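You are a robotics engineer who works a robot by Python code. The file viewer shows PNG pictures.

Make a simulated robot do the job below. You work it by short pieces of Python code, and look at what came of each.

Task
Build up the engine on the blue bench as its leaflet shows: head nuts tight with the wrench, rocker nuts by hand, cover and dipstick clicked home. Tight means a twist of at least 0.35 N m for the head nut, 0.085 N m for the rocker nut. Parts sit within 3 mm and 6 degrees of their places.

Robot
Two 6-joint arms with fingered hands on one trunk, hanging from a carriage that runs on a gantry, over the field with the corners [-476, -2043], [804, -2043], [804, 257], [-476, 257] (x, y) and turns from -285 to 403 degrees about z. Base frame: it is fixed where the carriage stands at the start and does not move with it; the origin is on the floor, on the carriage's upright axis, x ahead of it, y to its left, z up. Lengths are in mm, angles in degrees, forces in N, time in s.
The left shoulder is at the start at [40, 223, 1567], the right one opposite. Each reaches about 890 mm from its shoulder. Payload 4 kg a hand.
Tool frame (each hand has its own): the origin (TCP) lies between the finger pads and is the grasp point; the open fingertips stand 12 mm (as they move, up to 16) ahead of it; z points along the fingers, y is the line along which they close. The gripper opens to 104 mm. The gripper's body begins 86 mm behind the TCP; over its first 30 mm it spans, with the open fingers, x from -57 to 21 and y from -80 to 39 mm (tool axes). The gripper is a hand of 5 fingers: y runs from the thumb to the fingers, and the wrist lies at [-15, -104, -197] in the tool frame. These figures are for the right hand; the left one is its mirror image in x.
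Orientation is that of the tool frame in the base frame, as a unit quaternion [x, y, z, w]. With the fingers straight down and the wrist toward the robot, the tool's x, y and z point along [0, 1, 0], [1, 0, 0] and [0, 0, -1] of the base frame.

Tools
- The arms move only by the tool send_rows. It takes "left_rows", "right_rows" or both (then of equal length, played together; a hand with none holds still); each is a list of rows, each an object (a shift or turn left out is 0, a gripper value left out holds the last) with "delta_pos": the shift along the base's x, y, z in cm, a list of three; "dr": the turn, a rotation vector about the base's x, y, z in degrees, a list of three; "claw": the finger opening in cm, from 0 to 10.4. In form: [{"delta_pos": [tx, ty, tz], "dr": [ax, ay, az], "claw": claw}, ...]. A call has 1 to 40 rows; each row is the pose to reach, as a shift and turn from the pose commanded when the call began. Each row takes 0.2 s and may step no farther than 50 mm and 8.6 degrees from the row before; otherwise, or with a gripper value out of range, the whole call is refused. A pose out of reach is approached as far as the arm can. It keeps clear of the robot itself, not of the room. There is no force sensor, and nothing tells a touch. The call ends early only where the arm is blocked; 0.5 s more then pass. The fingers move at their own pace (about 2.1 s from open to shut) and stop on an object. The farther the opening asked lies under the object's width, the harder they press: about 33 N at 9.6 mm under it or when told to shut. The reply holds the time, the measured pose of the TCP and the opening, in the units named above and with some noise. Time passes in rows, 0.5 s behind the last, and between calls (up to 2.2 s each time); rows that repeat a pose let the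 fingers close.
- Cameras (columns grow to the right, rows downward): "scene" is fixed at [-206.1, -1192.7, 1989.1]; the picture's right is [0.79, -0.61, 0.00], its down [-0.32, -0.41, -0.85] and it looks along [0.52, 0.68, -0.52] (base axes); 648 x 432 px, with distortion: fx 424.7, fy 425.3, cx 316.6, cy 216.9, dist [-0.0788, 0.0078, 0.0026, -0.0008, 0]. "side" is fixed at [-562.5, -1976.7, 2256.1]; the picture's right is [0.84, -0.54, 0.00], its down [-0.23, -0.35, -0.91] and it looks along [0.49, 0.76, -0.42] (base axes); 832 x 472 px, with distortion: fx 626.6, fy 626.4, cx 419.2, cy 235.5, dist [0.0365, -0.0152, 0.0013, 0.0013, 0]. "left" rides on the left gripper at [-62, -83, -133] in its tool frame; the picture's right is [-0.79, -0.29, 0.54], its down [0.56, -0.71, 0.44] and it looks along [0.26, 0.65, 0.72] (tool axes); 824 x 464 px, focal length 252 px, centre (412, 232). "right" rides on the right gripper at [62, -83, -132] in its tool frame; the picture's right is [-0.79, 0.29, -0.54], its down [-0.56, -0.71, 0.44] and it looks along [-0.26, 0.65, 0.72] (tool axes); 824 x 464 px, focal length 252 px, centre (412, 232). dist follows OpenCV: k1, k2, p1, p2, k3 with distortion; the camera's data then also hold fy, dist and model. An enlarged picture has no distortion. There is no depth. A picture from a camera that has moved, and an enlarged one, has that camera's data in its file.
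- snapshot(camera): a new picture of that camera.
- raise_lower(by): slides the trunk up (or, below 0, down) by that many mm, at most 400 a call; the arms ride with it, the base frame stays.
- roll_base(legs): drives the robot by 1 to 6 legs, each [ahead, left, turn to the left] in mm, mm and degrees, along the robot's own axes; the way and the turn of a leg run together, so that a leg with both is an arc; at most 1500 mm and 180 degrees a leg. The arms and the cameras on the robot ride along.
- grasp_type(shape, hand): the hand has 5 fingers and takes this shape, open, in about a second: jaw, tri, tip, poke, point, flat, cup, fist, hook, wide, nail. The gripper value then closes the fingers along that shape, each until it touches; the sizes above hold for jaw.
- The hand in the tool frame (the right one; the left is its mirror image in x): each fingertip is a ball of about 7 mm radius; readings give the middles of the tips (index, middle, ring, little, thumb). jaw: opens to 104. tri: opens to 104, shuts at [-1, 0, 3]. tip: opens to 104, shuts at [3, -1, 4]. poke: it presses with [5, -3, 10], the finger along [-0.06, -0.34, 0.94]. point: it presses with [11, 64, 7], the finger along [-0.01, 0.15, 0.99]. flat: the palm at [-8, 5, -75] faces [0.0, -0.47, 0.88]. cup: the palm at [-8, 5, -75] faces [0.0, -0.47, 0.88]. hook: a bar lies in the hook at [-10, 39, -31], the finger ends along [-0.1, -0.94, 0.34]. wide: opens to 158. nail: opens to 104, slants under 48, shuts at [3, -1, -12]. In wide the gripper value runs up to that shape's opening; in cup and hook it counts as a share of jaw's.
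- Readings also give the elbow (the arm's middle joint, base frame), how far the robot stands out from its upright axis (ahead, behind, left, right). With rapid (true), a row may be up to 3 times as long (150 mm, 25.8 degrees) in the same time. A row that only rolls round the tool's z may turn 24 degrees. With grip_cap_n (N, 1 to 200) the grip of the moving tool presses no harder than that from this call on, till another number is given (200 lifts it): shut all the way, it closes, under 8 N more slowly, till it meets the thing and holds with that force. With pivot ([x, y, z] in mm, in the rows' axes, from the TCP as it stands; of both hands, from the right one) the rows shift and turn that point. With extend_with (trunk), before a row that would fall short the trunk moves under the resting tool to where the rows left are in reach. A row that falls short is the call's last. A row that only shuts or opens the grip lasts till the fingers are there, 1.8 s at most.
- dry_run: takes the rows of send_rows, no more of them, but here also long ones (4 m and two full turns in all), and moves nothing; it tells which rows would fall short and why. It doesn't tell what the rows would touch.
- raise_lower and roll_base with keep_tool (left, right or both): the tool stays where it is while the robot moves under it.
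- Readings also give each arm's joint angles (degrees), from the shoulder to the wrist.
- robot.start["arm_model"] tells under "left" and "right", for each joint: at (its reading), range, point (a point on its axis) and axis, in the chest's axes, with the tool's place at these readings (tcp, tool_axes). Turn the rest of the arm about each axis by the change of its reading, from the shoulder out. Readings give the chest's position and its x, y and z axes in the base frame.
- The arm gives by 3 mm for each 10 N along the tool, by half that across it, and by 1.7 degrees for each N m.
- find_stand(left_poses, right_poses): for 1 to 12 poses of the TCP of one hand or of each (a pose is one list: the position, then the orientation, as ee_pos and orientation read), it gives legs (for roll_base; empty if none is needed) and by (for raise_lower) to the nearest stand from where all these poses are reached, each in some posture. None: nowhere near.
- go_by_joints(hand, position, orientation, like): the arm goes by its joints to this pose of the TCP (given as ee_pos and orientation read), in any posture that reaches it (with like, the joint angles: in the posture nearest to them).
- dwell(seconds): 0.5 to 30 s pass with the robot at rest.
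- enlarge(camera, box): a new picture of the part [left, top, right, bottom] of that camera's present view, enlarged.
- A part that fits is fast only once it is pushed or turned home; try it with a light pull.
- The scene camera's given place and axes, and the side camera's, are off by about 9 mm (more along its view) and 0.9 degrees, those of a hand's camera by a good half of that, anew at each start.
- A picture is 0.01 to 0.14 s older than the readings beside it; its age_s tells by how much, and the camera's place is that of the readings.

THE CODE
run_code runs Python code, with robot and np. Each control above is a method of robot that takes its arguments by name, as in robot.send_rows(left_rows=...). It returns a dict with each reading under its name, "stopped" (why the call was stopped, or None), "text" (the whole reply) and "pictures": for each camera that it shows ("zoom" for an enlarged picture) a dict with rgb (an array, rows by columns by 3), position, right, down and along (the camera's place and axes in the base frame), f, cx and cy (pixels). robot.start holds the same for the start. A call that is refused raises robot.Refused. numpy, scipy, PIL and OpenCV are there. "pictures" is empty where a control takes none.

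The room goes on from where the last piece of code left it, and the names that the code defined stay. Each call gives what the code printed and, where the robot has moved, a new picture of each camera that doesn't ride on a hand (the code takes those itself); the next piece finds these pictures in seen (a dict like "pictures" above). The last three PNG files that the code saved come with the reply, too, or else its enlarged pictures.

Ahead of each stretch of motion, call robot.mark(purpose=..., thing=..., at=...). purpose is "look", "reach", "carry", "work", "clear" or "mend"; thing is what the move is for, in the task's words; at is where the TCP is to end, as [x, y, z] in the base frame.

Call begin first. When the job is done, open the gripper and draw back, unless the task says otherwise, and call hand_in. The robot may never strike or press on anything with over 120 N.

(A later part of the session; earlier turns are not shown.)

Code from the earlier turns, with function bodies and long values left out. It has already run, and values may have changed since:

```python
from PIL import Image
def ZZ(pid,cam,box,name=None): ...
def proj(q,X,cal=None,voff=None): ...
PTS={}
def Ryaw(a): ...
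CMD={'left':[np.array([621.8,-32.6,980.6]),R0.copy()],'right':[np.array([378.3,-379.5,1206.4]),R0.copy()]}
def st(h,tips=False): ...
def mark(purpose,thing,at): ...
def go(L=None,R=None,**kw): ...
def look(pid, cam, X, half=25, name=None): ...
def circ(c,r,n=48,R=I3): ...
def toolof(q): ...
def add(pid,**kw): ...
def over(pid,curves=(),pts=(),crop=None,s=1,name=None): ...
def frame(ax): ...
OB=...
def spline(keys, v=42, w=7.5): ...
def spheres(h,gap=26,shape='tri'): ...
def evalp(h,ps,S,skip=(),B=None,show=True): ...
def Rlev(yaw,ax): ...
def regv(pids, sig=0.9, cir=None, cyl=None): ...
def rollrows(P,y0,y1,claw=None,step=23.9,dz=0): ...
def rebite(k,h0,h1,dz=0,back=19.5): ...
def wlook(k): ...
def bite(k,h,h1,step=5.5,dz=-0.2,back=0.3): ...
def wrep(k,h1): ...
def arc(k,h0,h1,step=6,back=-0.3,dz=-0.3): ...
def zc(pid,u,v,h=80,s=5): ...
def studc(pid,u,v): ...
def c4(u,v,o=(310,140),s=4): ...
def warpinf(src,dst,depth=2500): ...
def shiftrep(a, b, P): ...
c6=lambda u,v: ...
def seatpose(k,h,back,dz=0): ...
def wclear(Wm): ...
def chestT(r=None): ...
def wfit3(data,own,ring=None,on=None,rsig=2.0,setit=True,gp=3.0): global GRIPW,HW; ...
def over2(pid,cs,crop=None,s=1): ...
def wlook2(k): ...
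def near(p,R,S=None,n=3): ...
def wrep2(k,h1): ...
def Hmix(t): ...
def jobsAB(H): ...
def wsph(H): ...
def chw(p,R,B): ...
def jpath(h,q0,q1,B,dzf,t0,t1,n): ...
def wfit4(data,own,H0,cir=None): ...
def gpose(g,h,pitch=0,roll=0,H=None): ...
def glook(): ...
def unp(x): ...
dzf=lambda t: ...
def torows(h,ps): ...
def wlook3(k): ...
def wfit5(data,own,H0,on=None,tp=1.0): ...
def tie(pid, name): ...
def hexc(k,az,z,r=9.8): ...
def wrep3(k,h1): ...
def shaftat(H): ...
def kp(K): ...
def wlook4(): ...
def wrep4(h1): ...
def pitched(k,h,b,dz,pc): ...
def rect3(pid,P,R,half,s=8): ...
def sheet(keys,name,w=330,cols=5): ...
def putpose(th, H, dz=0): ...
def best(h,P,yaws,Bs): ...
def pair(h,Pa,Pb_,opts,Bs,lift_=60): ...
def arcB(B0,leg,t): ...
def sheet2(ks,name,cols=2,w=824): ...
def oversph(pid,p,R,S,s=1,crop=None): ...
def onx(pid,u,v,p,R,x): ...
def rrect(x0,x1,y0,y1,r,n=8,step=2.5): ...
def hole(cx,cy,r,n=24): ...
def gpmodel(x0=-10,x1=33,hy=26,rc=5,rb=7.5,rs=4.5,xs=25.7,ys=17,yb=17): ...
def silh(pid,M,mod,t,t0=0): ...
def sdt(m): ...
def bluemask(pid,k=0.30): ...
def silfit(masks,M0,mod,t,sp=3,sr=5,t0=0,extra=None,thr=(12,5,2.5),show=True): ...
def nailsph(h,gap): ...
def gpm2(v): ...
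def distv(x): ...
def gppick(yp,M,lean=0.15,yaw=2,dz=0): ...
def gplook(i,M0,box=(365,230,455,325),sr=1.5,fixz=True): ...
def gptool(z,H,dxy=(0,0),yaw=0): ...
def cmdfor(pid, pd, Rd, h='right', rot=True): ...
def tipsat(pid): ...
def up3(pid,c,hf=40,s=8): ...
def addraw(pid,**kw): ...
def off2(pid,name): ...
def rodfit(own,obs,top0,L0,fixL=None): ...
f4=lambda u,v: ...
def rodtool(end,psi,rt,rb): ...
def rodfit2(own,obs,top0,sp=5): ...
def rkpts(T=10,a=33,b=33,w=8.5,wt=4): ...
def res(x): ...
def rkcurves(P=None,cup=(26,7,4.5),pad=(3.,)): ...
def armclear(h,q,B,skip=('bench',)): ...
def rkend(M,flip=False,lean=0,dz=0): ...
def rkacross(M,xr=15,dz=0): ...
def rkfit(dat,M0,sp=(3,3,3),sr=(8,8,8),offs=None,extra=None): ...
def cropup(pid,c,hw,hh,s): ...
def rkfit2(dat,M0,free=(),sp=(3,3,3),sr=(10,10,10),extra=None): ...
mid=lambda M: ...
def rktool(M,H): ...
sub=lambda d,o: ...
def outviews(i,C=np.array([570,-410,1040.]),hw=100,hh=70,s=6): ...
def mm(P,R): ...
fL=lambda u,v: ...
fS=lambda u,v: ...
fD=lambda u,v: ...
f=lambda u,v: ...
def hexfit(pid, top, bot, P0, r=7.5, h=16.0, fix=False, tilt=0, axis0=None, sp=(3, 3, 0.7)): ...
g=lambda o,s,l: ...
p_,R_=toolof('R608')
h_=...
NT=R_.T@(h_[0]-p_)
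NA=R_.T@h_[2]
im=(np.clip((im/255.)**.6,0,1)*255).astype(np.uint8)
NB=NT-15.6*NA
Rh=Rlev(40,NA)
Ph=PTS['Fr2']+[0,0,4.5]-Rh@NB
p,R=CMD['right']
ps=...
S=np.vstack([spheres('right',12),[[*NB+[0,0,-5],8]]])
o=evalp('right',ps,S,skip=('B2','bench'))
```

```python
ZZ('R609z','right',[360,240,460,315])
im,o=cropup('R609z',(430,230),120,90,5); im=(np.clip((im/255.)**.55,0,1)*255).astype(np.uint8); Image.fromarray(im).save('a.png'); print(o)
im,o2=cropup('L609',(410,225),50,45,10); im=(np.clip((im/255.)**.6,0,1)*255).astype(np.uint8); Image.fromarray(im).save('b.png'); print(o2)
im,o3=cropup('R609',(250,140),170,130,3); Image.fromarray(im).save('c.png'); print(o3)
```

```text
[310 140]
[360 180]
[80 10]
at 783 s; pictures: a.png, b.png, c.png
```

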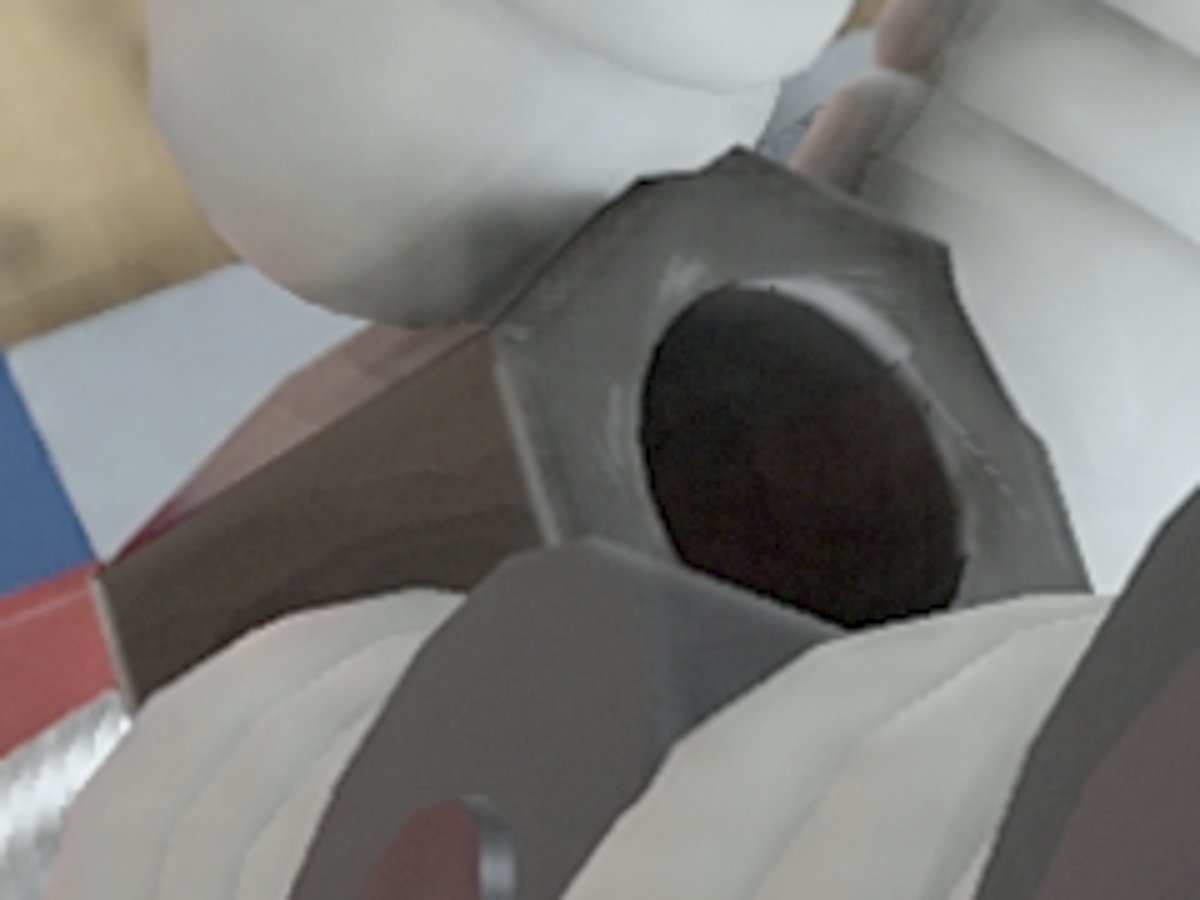

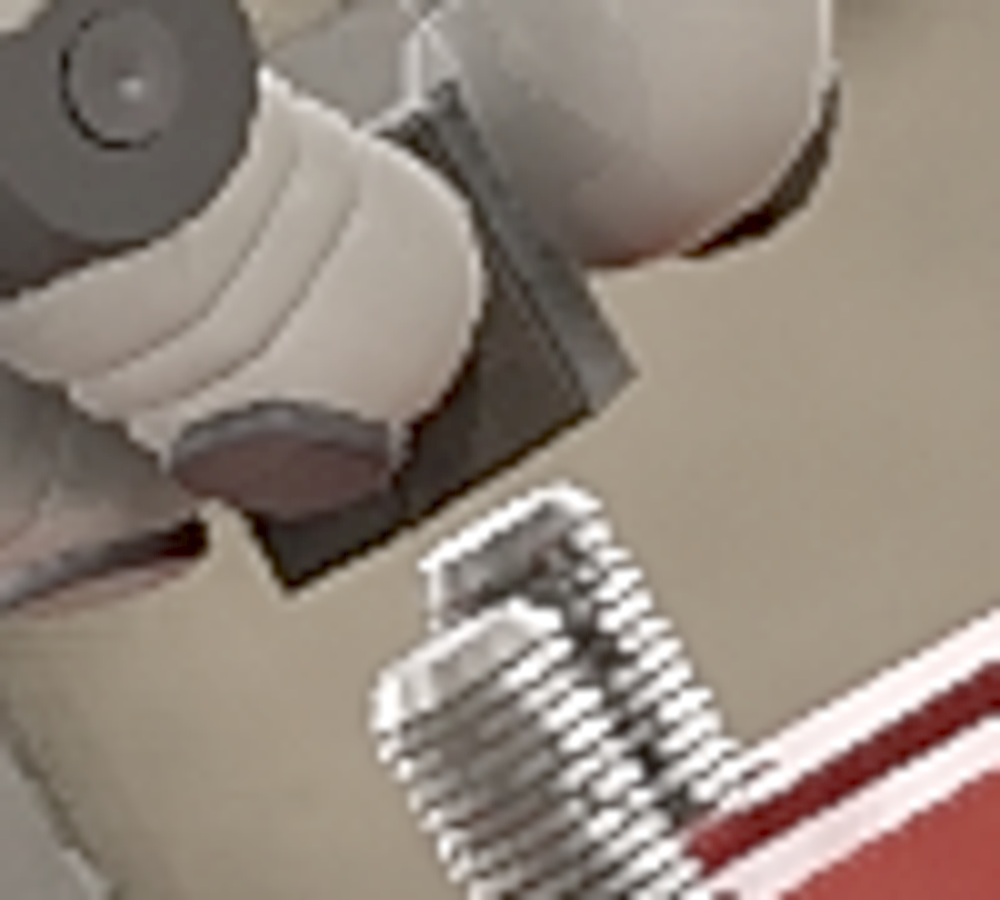

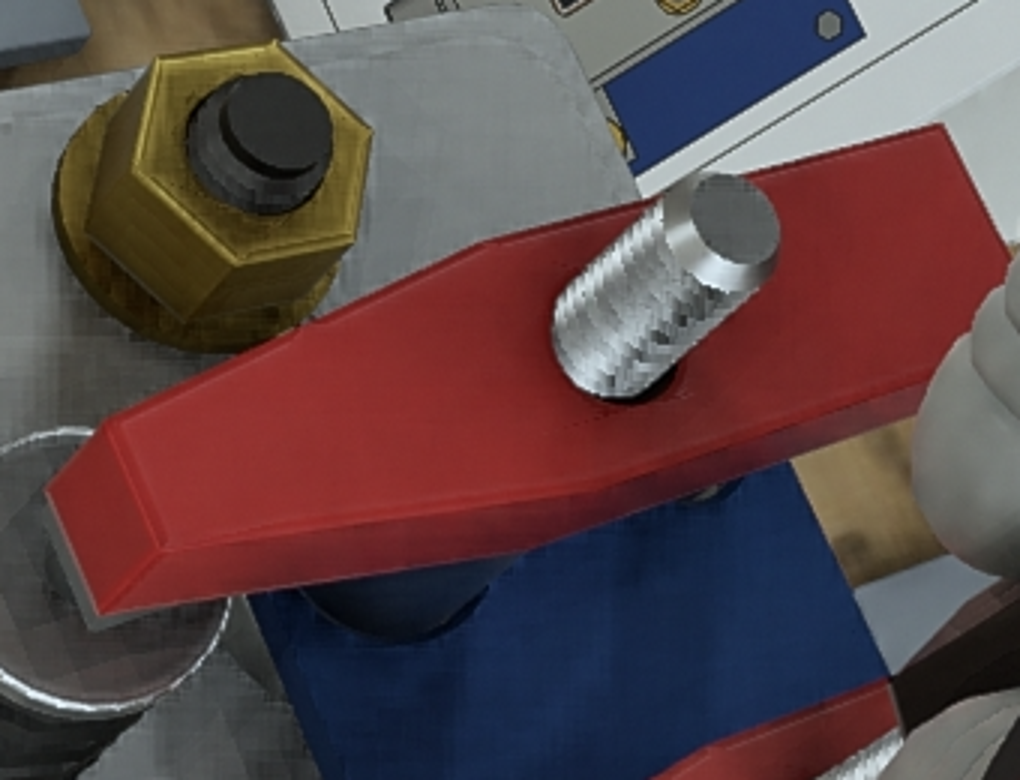

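```python
add('R609',sB=(80+276/3-.5,10+122/3-.5),Fr1=(80+734/3-.5,10+218/3-.5))
im,o4=cropup('R609',(270,340),160,120,4); Image.fromarray(im).save('a.png'); print(o4)
regv(['R609'],sig=1.5)
p_,R_=toolof('R609z'); print(p_,toolof('R609')[0])
h_=hexfit('R609z',g(o,5,[(488,328),(948,245)]),g(o,5,[(93,575),(283,380)]),p_+R_@NT,r=8.06,h=15.6,fix=True,tilt=4,sp=(1,1,1))
print('bottom',h_[0]-15.6*h_[2],'-stud',h_[0]-15.6*h_[2]-PTS['Fr2'])
over('R609',[circ(PTS['Fr2']-[0,0,z],4,80) for z in(1.5,8,15.6)]+[circ(PTS['Fr1']-[0,0,z],4,80) for z in(1.5,15.6)]+[circ([*PTS[k][:2],1010],9.5,150) for k in('Fv1','Fv2')],crop=(20,20,440,464),s=2.4,name='b.png')
over('R609z',[circ(h_[0],4.3,200,frame(h_[2]))],crop=(310,140,550,320),s=4,name='c.png')
```

```text
[110 220]
R609 off [ 0.06  1.3  -1.87] [-0.01 -0.01 -0.01] res [ 1.8  0.4 -1.3 -0.4]
[ 565.75 -413.55 1060.43] [ 565.75 -413.55 1060.43]
top [ 569.9  -414.3  1060.19] az 20.8 r 8.04 h 15.57 tilt [0.7 0.1] rms 1.21
bottom [ 569.7  -414.32 1044.59] -stud [1.93 0.31 0.28]
at 783 s; pictures: a.png, b.png, c.png
```

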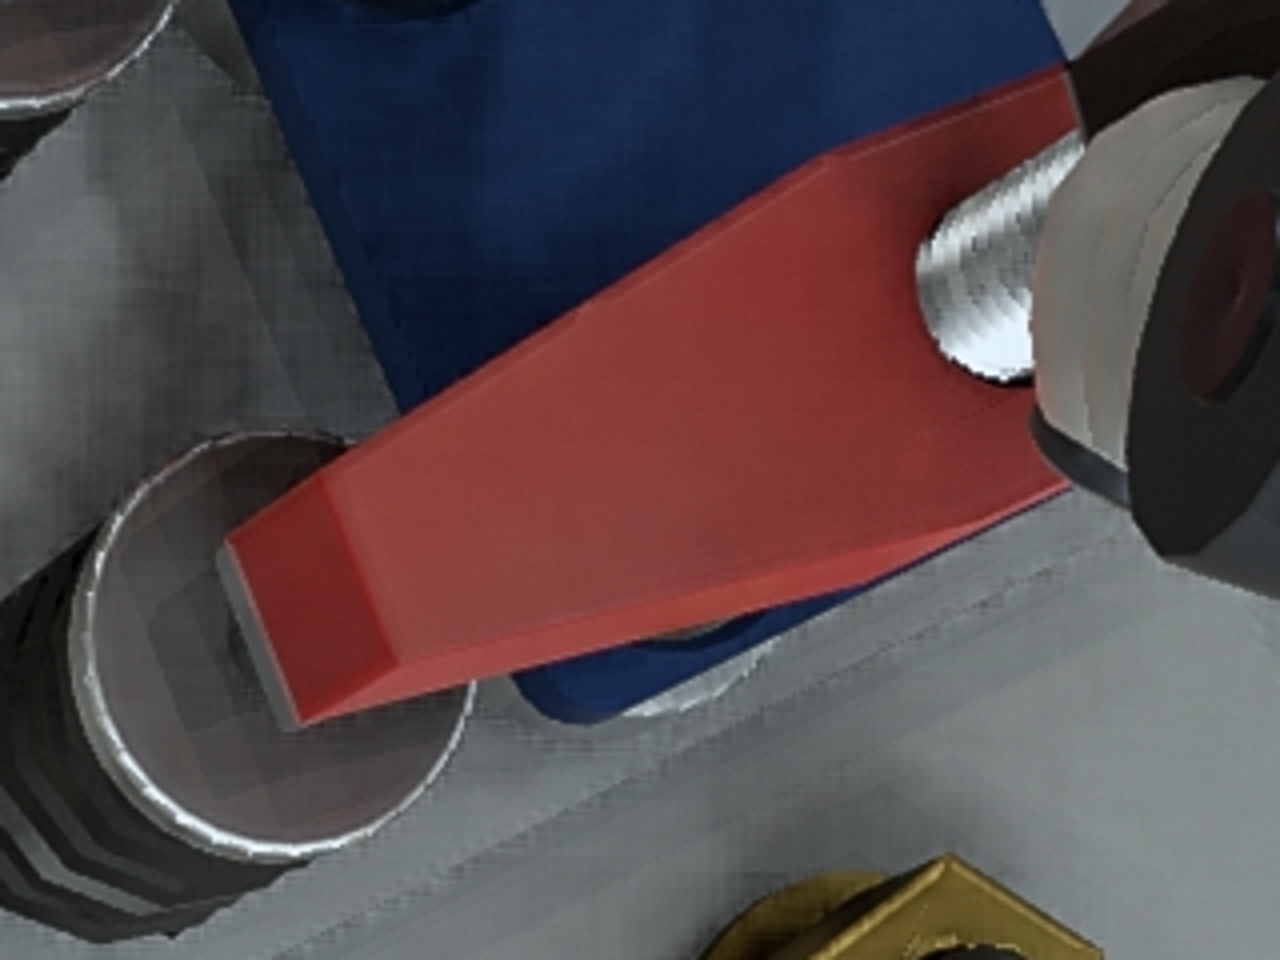

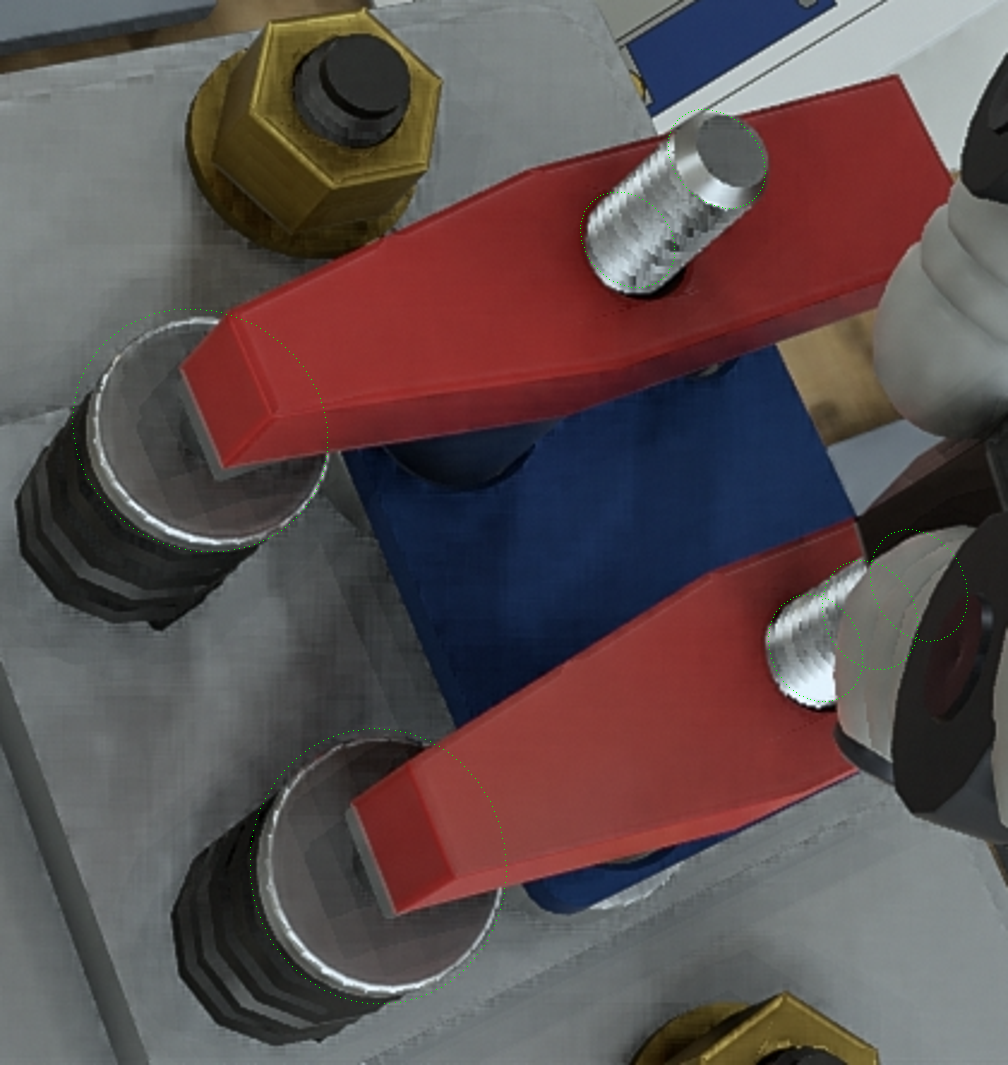

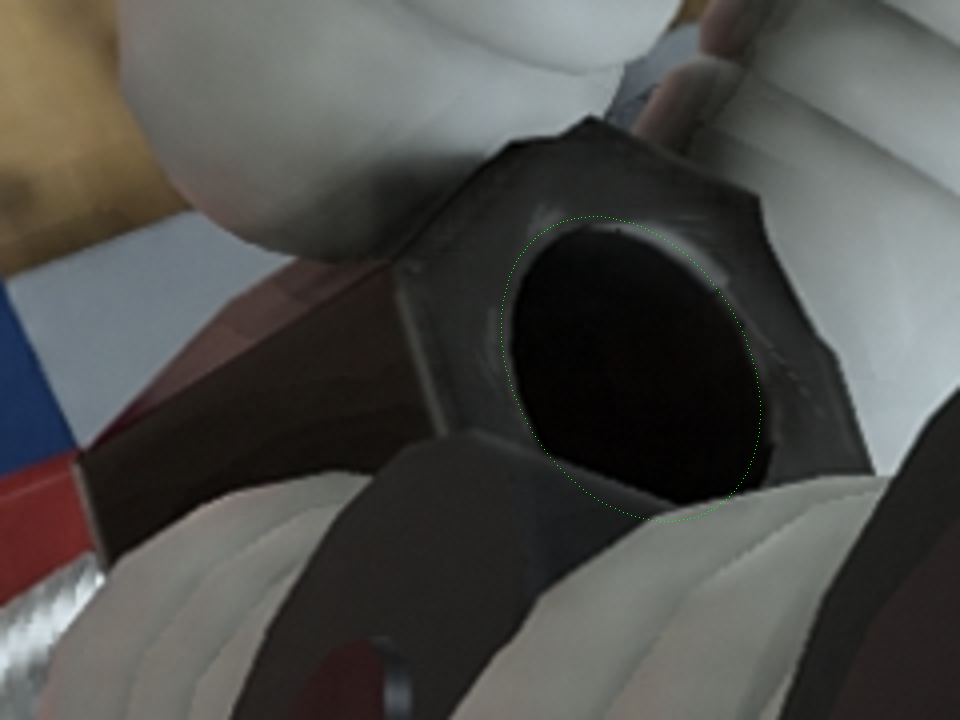

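```python
p,R=CMD['right']; p=p.copy()
go(R=[(p+[0,-.1,-3],R,None),(p+[0,-.15,-6.5],R,None)]); st('right',True)
ZZ('R610','right',[330,225,480,335],'a.png'); look('L610','left',[568,-410,1045],half=20)
im,o2=cropup('L610',(410,235),50,45,10); im=(np.clip((im/255.)**.6,0,1)*255).astype(np.uint8); Image.fromarray(im).save('b.png'); print(o2)
```

```text
right t 784.0 pos [ 565.6 -414.2 1056.4] yaw 40.1 err [ 0.   -0.58  0.52] [-0.14  0.28  0.05] gap 6.6 q [-28, 66, 0, 112, 82, -36, -36]
right t 784.0 pos [ 565.6 -414.2 1056.4] yaw 40.1 err [ 0.   -0.58  0.52] [-0.14  0.28  0.05] gap 6.6 q [-28, 66, 0, 112, 82, -36, -36]
   tips [[5.9, 5.9, 3.5], [-10.0, 11.5, 4.1], [-27.1, -3.3, -65.1], [-42.8, -7.1, -71.0], [0.1, -9.7, 1.8]]
[360 190]
at 784 s; pictures: scene, side, a.png, b.png
```

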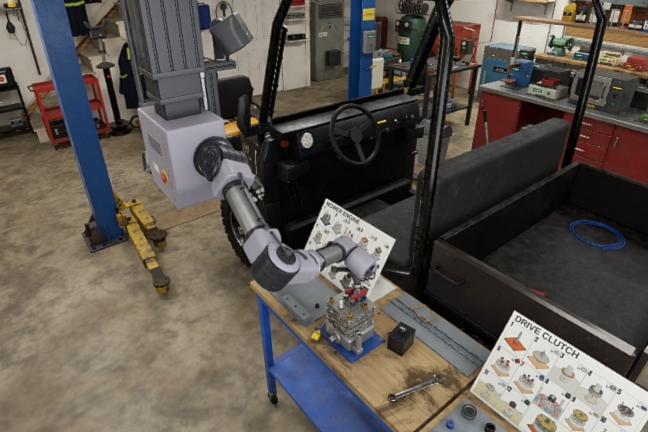

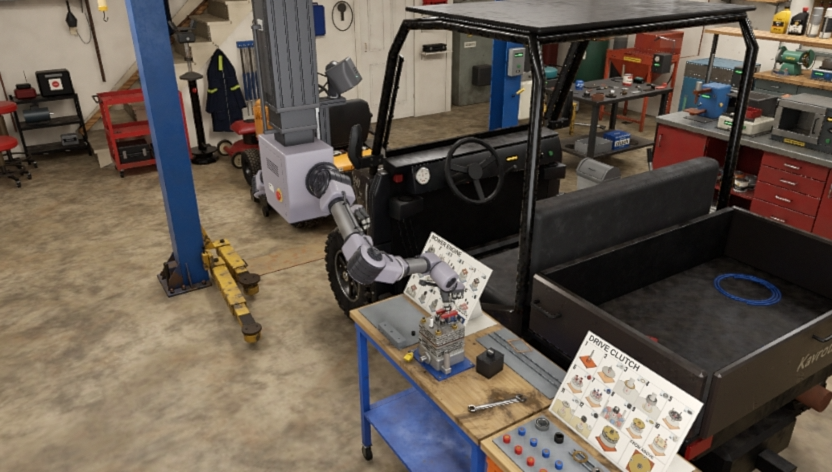

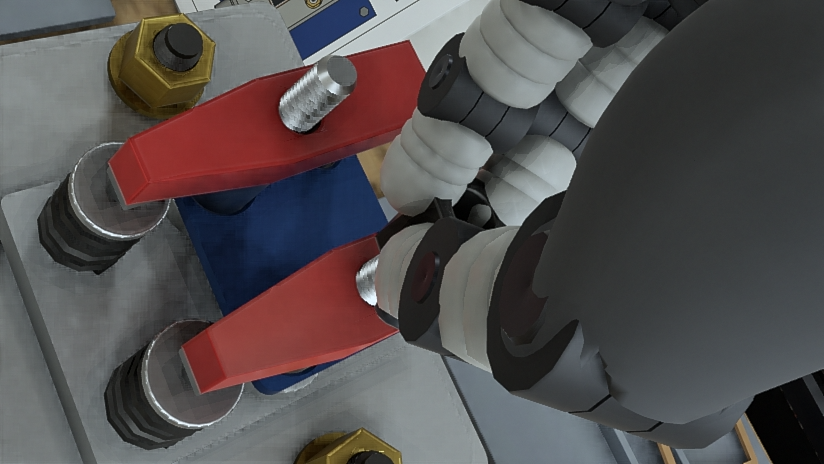

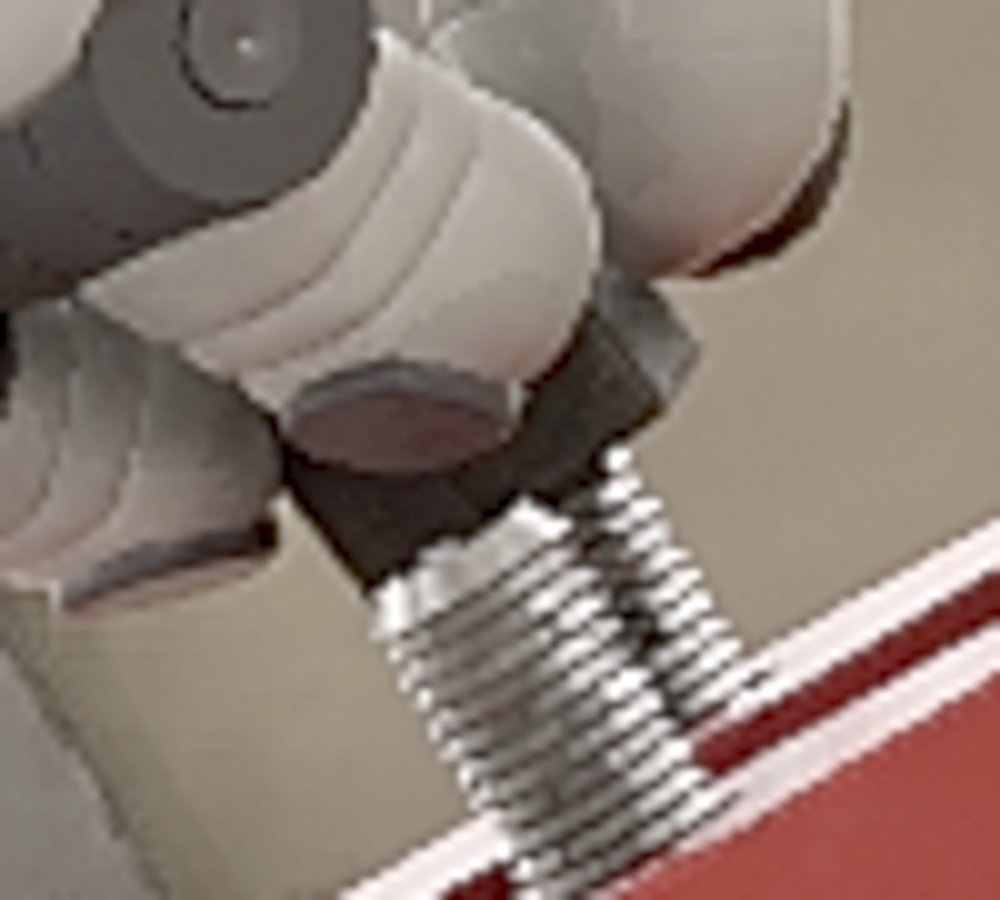

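```python
ZZ('R610z','right',[360,240,460,315])
im,o=cropup('R610z',(430,230),150,112,4); im=(np.clip((im/255.)**.55,0,1)*255).astype(np.uint8); Image.fromarray(im).save('a.png'); print(o)
look('S610','scene',[568,-410,1045],half=20); look('D610','side',[568,-410,1045],half=20)
im,o=cropup('S610',proj('S610',[568,-414,1050]),60,50,8); Image.fromarray(im).save('b.png')
im,o=cropup('D610',proj('D610',[568,-414,1050]),60,50,8); Image.fromarray(im).save('c.png')
```

```text
[280 118]
at 784 s; pictures: a.png, b.png, c.png
```

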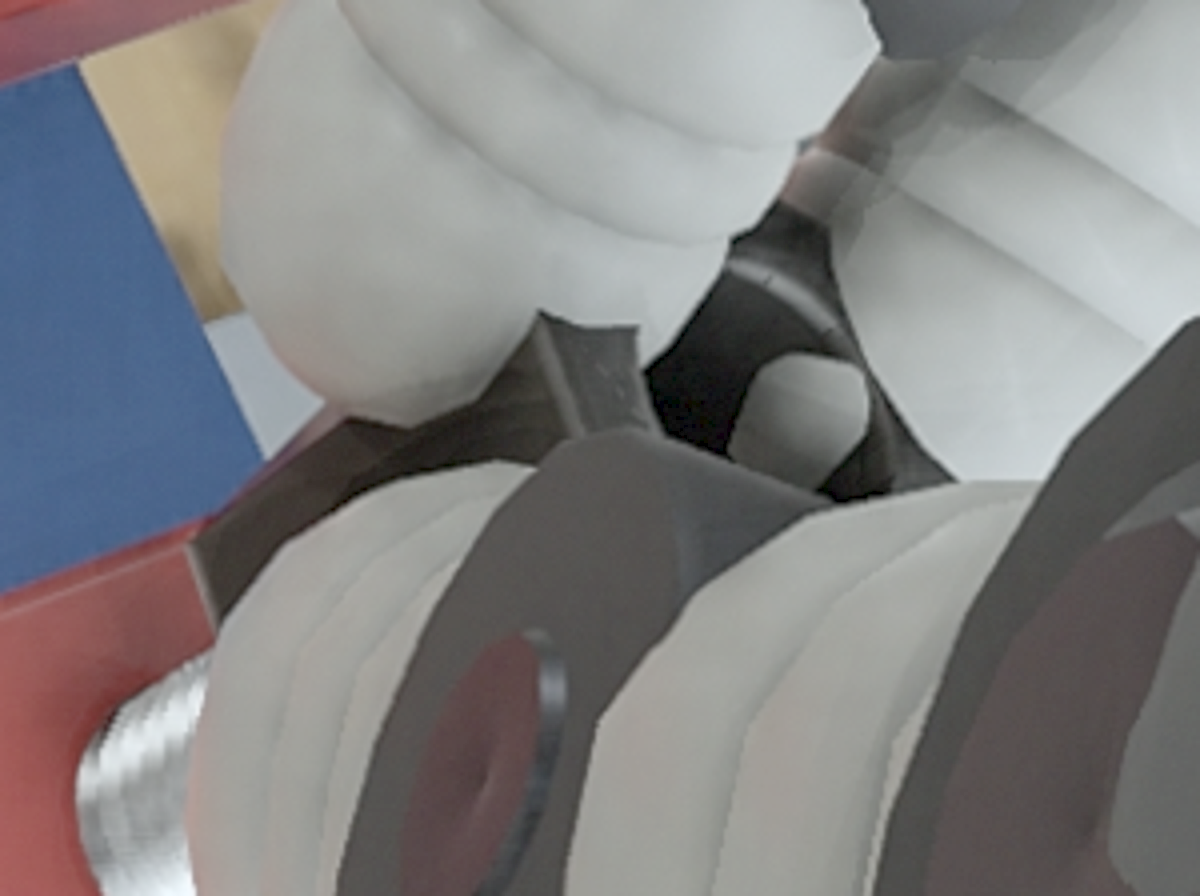

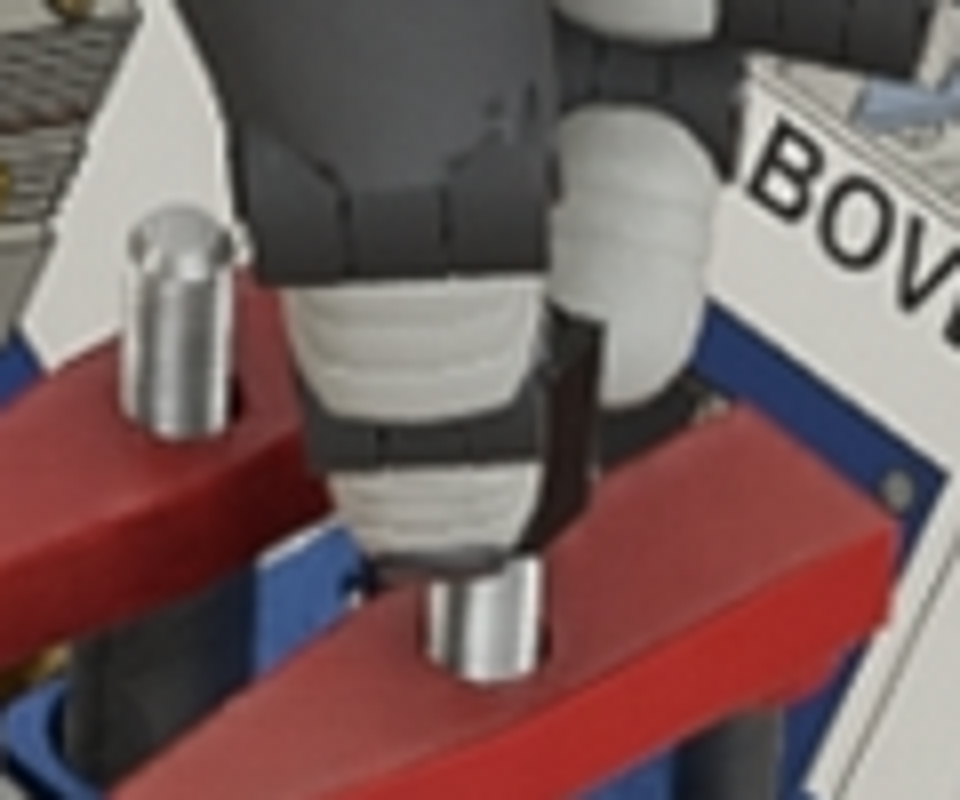

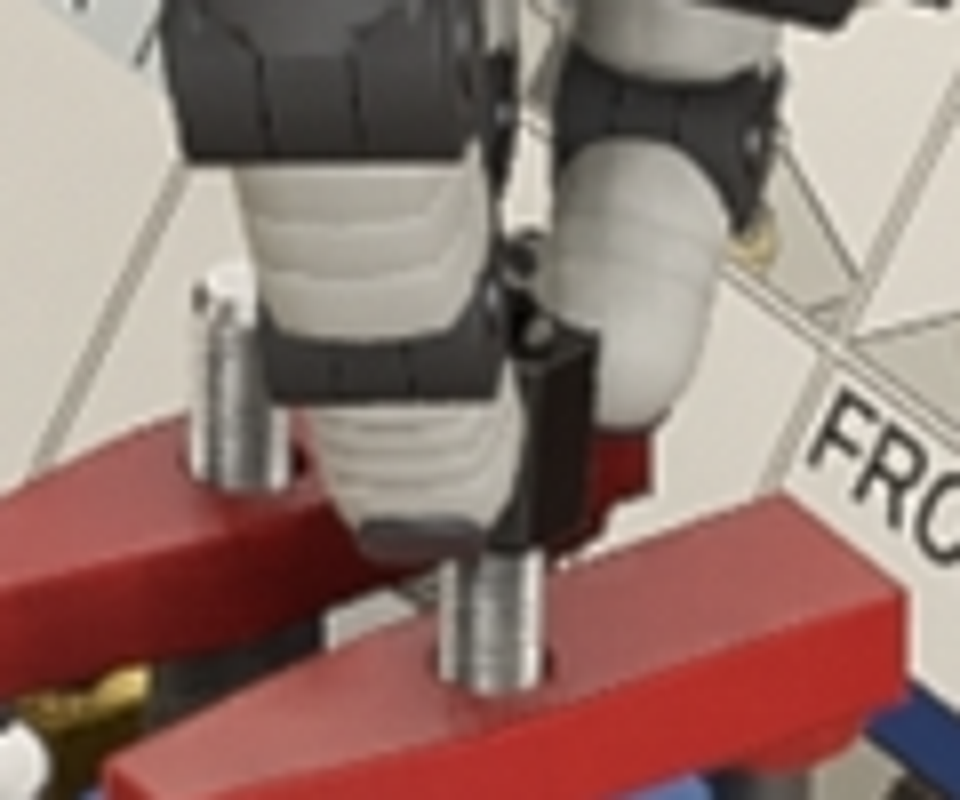

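```python
p,R=CMD['right']; p=p.copy(); d=-R[:,1]*[1,1,0]
go(R=[(p+d*.8+[0,0,-1.5],R,None),(p+d*.8+[0,0,-4],R,None)],cap=5); st('right',True)
ZZ('R611','right',[330,225,480,335],'a.png'); look('L611','left',[568,-410,1045],half=20)
im,o2=cropup('L611',(410,235),50,45,10); im=(np.clip((im/255.)**.6,0,1)*255).astype(np.uint8); Image.fromarray(im).save('b.png'); print(o2)
```

```text
right t 784.9 pos [ 564.3 -414.5 1050.9] yaw 40.0 err [-0.68 -0.37 -0.98] [0.02 0.33 0.06] gap 6.5 q [-27, 65, 0, 111, 82, -37, -37]
right t 784.9 pos [ 564.3 -414.5 1050.9] yaw 40.0 err [-0.68 -0.37 -0.98] [0.02 0.33 0.06] gap 6.5 q [-27, 65, 0, 111, 82, -37, -37]
   tips [[5.9, 5.9, 3.5], [-10.3, 11.3, 3.0], [-26.6, -5.2, -63.5], [-42.4, -7.3, -69.3], [0.7, -10.6, 1.5]]
[360 190]
at 785 s; pictures: scene, side, a.png, b.png
```

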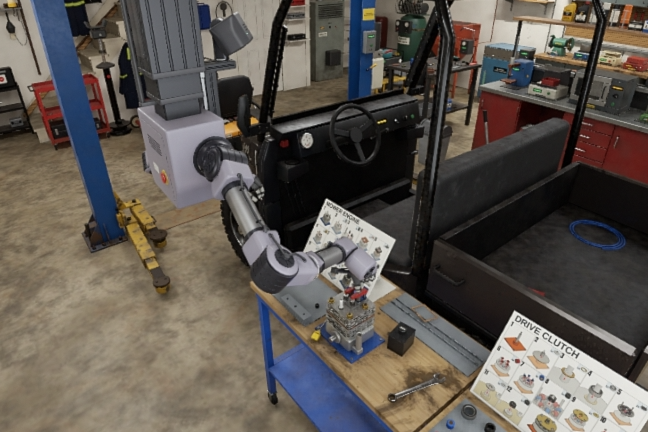

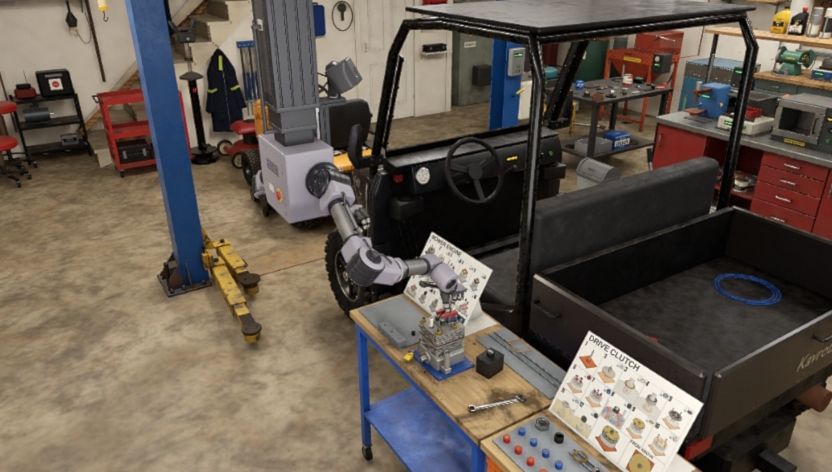

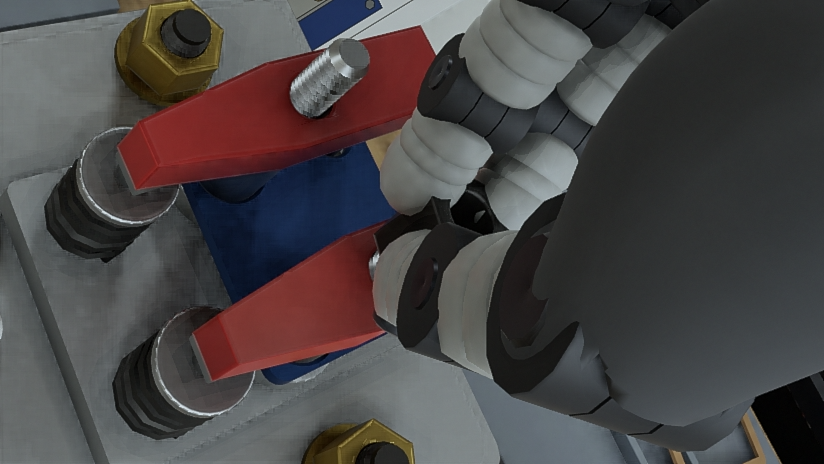

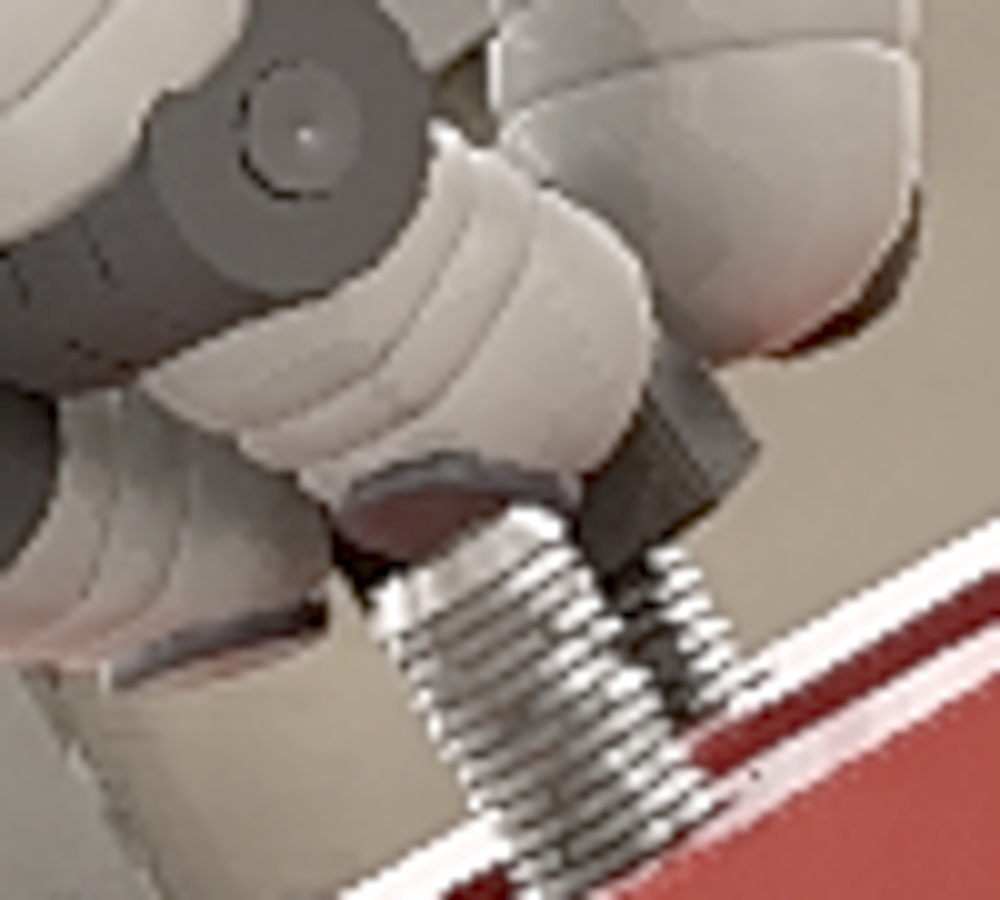

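```python
p,R=CMD['right']; p=p.copy()
go(R=[(p+[0,0,-3],R,None)]); st('right',True)
look('L612','left',[568,-410,1045],half=20)
ima,o2=cropup('L612',(410,235),50,45,7)
go(R=[(p+[0,0,-3],R,22)]); st('right',True)
ZZ('R613','right',[330,225,480,335],'a.png'); look('L613','left',[568,-410,1045],half=20)
imb,o2=cropup('L613',(410,235),50,45,7); im=np.hstack([ima,imb]); im=(np.clip((im/255.)**.6,0,1)*255).astype(np.uint8); Image.fromarray(im).save('b.png'); print(o2)
```

```text
right t 785.7 pos [ 563.9 -415.6 1050.5] yaw 40.1 err [-1.08 -1.47  1.62] [-0.18  0.17  0.05] gap 6.0 q [-27, 65, 0, 111, 82, -37, -37]
right t 785.7 pos [ 563.9 -415.6 1050.5] yaw 40.1 err [-1.08 -1.47  1.62] [-0.18  0.17  0.05] gap 6.0 q [-27, 65, 0, 111, 82, -37, -37]
   tips [[5.8, 8.0, 4.5], [-9.8, 9.7, 4.1], [-26.8, -5.9, -61.9], [-41.5, -8.3, -68.1], [0.5, -9.3, 2.5]]
right t 786.5 pos [ 563.8 -414.3 1048.3] yaw 40.0 err [-1.18 -0.17 -0.58] [-0.09  0.38  0.06] gap 20.4 q [-27, 64, 0, 110, 81, -38, -37]
right t 786.5 pos [ 563.8 -414.3 1048.3] yaw 40.0 err [-1.18 -0.17 -0.58] [-0.09  0.38  0.06] gap 20.4 q [-27, 64, 0, 110, 81, -38, -37]
   tips [[6.4, 17.4, 4.5], [-9.7, 16.1, 4.6], [-26.3, -7.0, -56.1], [-42.0, -10.4, -62.5], [-0.3, -18.8, 3.1]]
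[360 190]
at 787 s; pictures: scene, side, a.png, b.png
```

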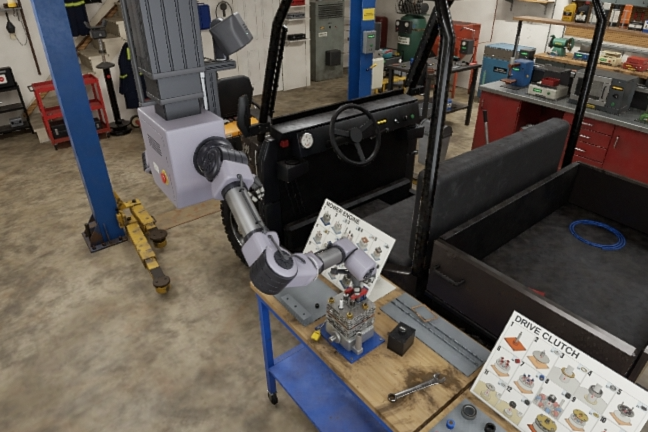

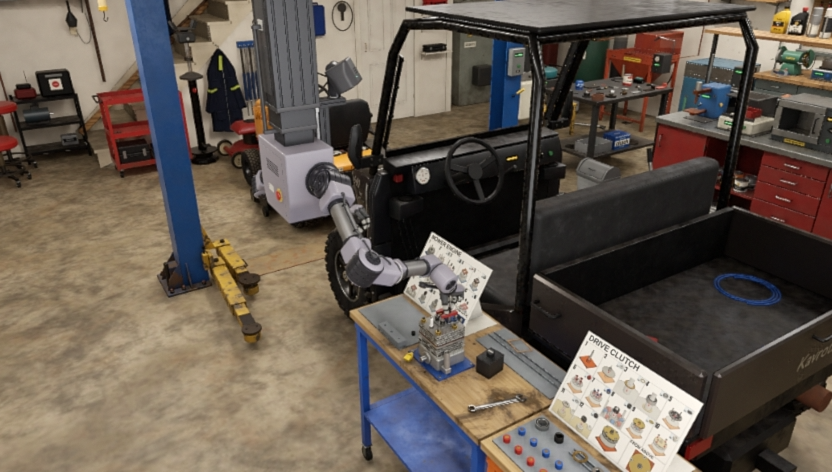

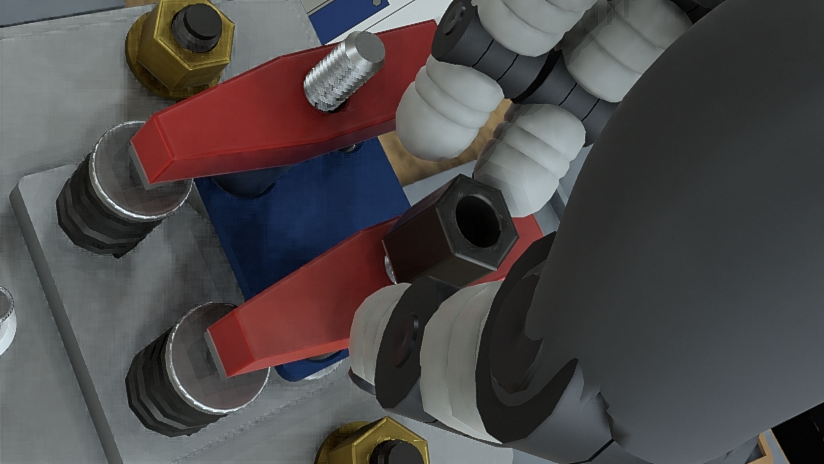

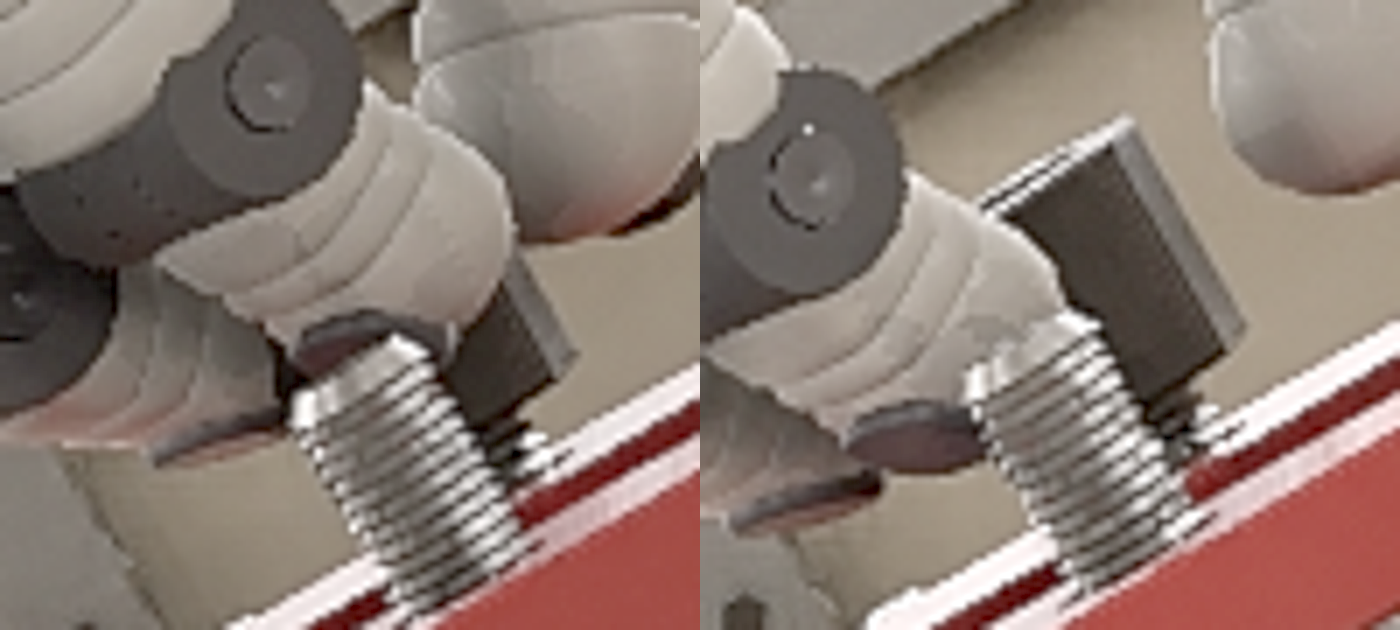

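```python
add('R613',sB=(202,22),Fr1=(370,47)); regv(['R613'],sig=1.5)
p_,R_=toolof('R613'); print(p_)
h_=hexfit('R613',[(461,174),(501,190),(520,237),(497,270),(454,255),(436,207)],[(382,240),(398,284)],PTS['Fr2']+[0,0,4],r=8.06,h=15.6,fix=True,tilt=1,sp=(.3,.3,5))
print('nut in tool',R_.T@(h_[0]-p_))
OB['rn2']=('c',(567.8,-414.6,1030),(567.8,-414.6,1041),8)
P=np.array([567.8,-414.6,1047.5])
ps=[(P,Ryaw(40),None)]+rollrows(P,40,-80)
o=evalp('right',ps,spheres('right',21),skip=('rn2','rs2'))
```

```text
R613 off [ 0.26  1.37 -1.85] [ 0.   -0.02 -0.01] res [ 2.3 -0.1 -1.4  0. ]
[ 564.55 -413.07 1046.97]
top [ 567.97 -414.53 1048.96] az 23.2 r 8.04 h 15.61 tilt [-0.5 -1.1] rms 0.89
nut in tool [-3.31  1.81 -1.88]
[ 568. -415. 1048.] 40 m 8 step 8 (np.float64(5.8), 'rk2') [-23.  60.   0. 111.  75. -45. -33.]
[ 568. -415. 1048.] 20 m 10 step 33 (np.float64(5.8), 'rk2') [-28.  57.   0. 115.  49. -40.  -0.]
[ 568. -415. 1048.] 0 m 16 step 25 (np.float64(5.8), 'rk2') [-28.  47.   0. 118.  26. -47.  25.]
[ 568. -415. 1048.] -20 m 21 step 17 (np.float64(5.8), 'rk2') [-24.  36.   0. 119.   9. -60.  41.]
[ 568. -415. 1048.] -40 m 23 step 14 (np.float64(5.8), 'rk2') [-19.  25.   0. 117.  -5. -72.  52.]
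[ 568. -415. 1048.] -60 m 27 step 12 (np.float64(6.1), 'rk2') [-12.  17.   0. 113. -17. -84.  64.]
[ 568. -415. 1048.] -80 m 17 step 13 (np.float64(4.8), 'rs1') [ -6.  11.   0. 108. -25. -94.  76.]
min margin 7.8 max step 33 min clear 4.8
at 787 s; pictures: none, as the robot has not moved
```

```python
def strk(P,ya,yb,n,op=23,dz=0,back=True):
    ps=[]; P=np.array(P,float)
    for i in range(n):
        ps+=[(P.copy(),Ryaw(ya),0)]+rollrows(P,ya,yb,None,step=24.0-1e-3 if abs(ya-yb)<119.9 else 23.9)+[(P.copy(),Ryaw(yb),op)]
        P=P+[0,0,dz]
        if back or i<n-1: ps+=rollrows(P,yb,ya,None,step=24.0-1e-3 if abs(ya-yb)<119.9 else 23.9)
    return ps
P2=np.array([567.9,-415.2,1048.8])
mark('work','rocker nut',P2)
go(R=[(P2,Ryaw(40),None)]); st('right')
ps=strk(P2,40,-79.5,3); print(len(ps))
go(R=ps,cap=8); st('right',True)
ZZ('R614','right',[330,225,480,335],'a.png'); look('L614','left',[568,-410,1045],half=20,name='b.png')
print(proj('R614',[PTS['sB'],PTS['Fr1']]))
```

```text
right t 787.2 pos [ 568.2 -414.5 1047.4] yaw 40.0 err [ 0.3  0.7 -1.4] [0.15 0.06 0.05] gap 20.6 q [-23, 60, 0, 110, 75, -46, -34]
right t 787.2 pos [ 568.2 -414.5 1047.4] yaw 40.0 err [ 0.3  0.7 -1.4] [0.15 0.06 0.05] gap 20.6 q [-23, 60, 0, 110, 75, -46, -34]
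36
right t 801.0 pos [ 568.5 -413.4 1047.4] yaw 40.0 err [ 0.6  1.8 -1.4] [-0.21  0.1   0.05] gap 21.6 q [-22, 59, 0, 111, 74, -46, -33]
right t 801.0 pos [ 568.5 -413.4 1047.4] yaw 40.0 err [ 0.6  1.8 -1.4] [-0.21  0.1   0.05] gap 21.6 q [-22, 59, 0, 111, 74, -46, -33]
   tips [[7.2, 18.8, 3.7], [-10.2, 19.5, 4.1], [-26.3, -7.0, -56.1], [-42.0, -10.4, -62.5], [0.6, -19.1, 2.9]]
[[200.8    9.57]
 [352.75  50.99]]
at 801 s; pictures: scene, side, a.png, b.png
```

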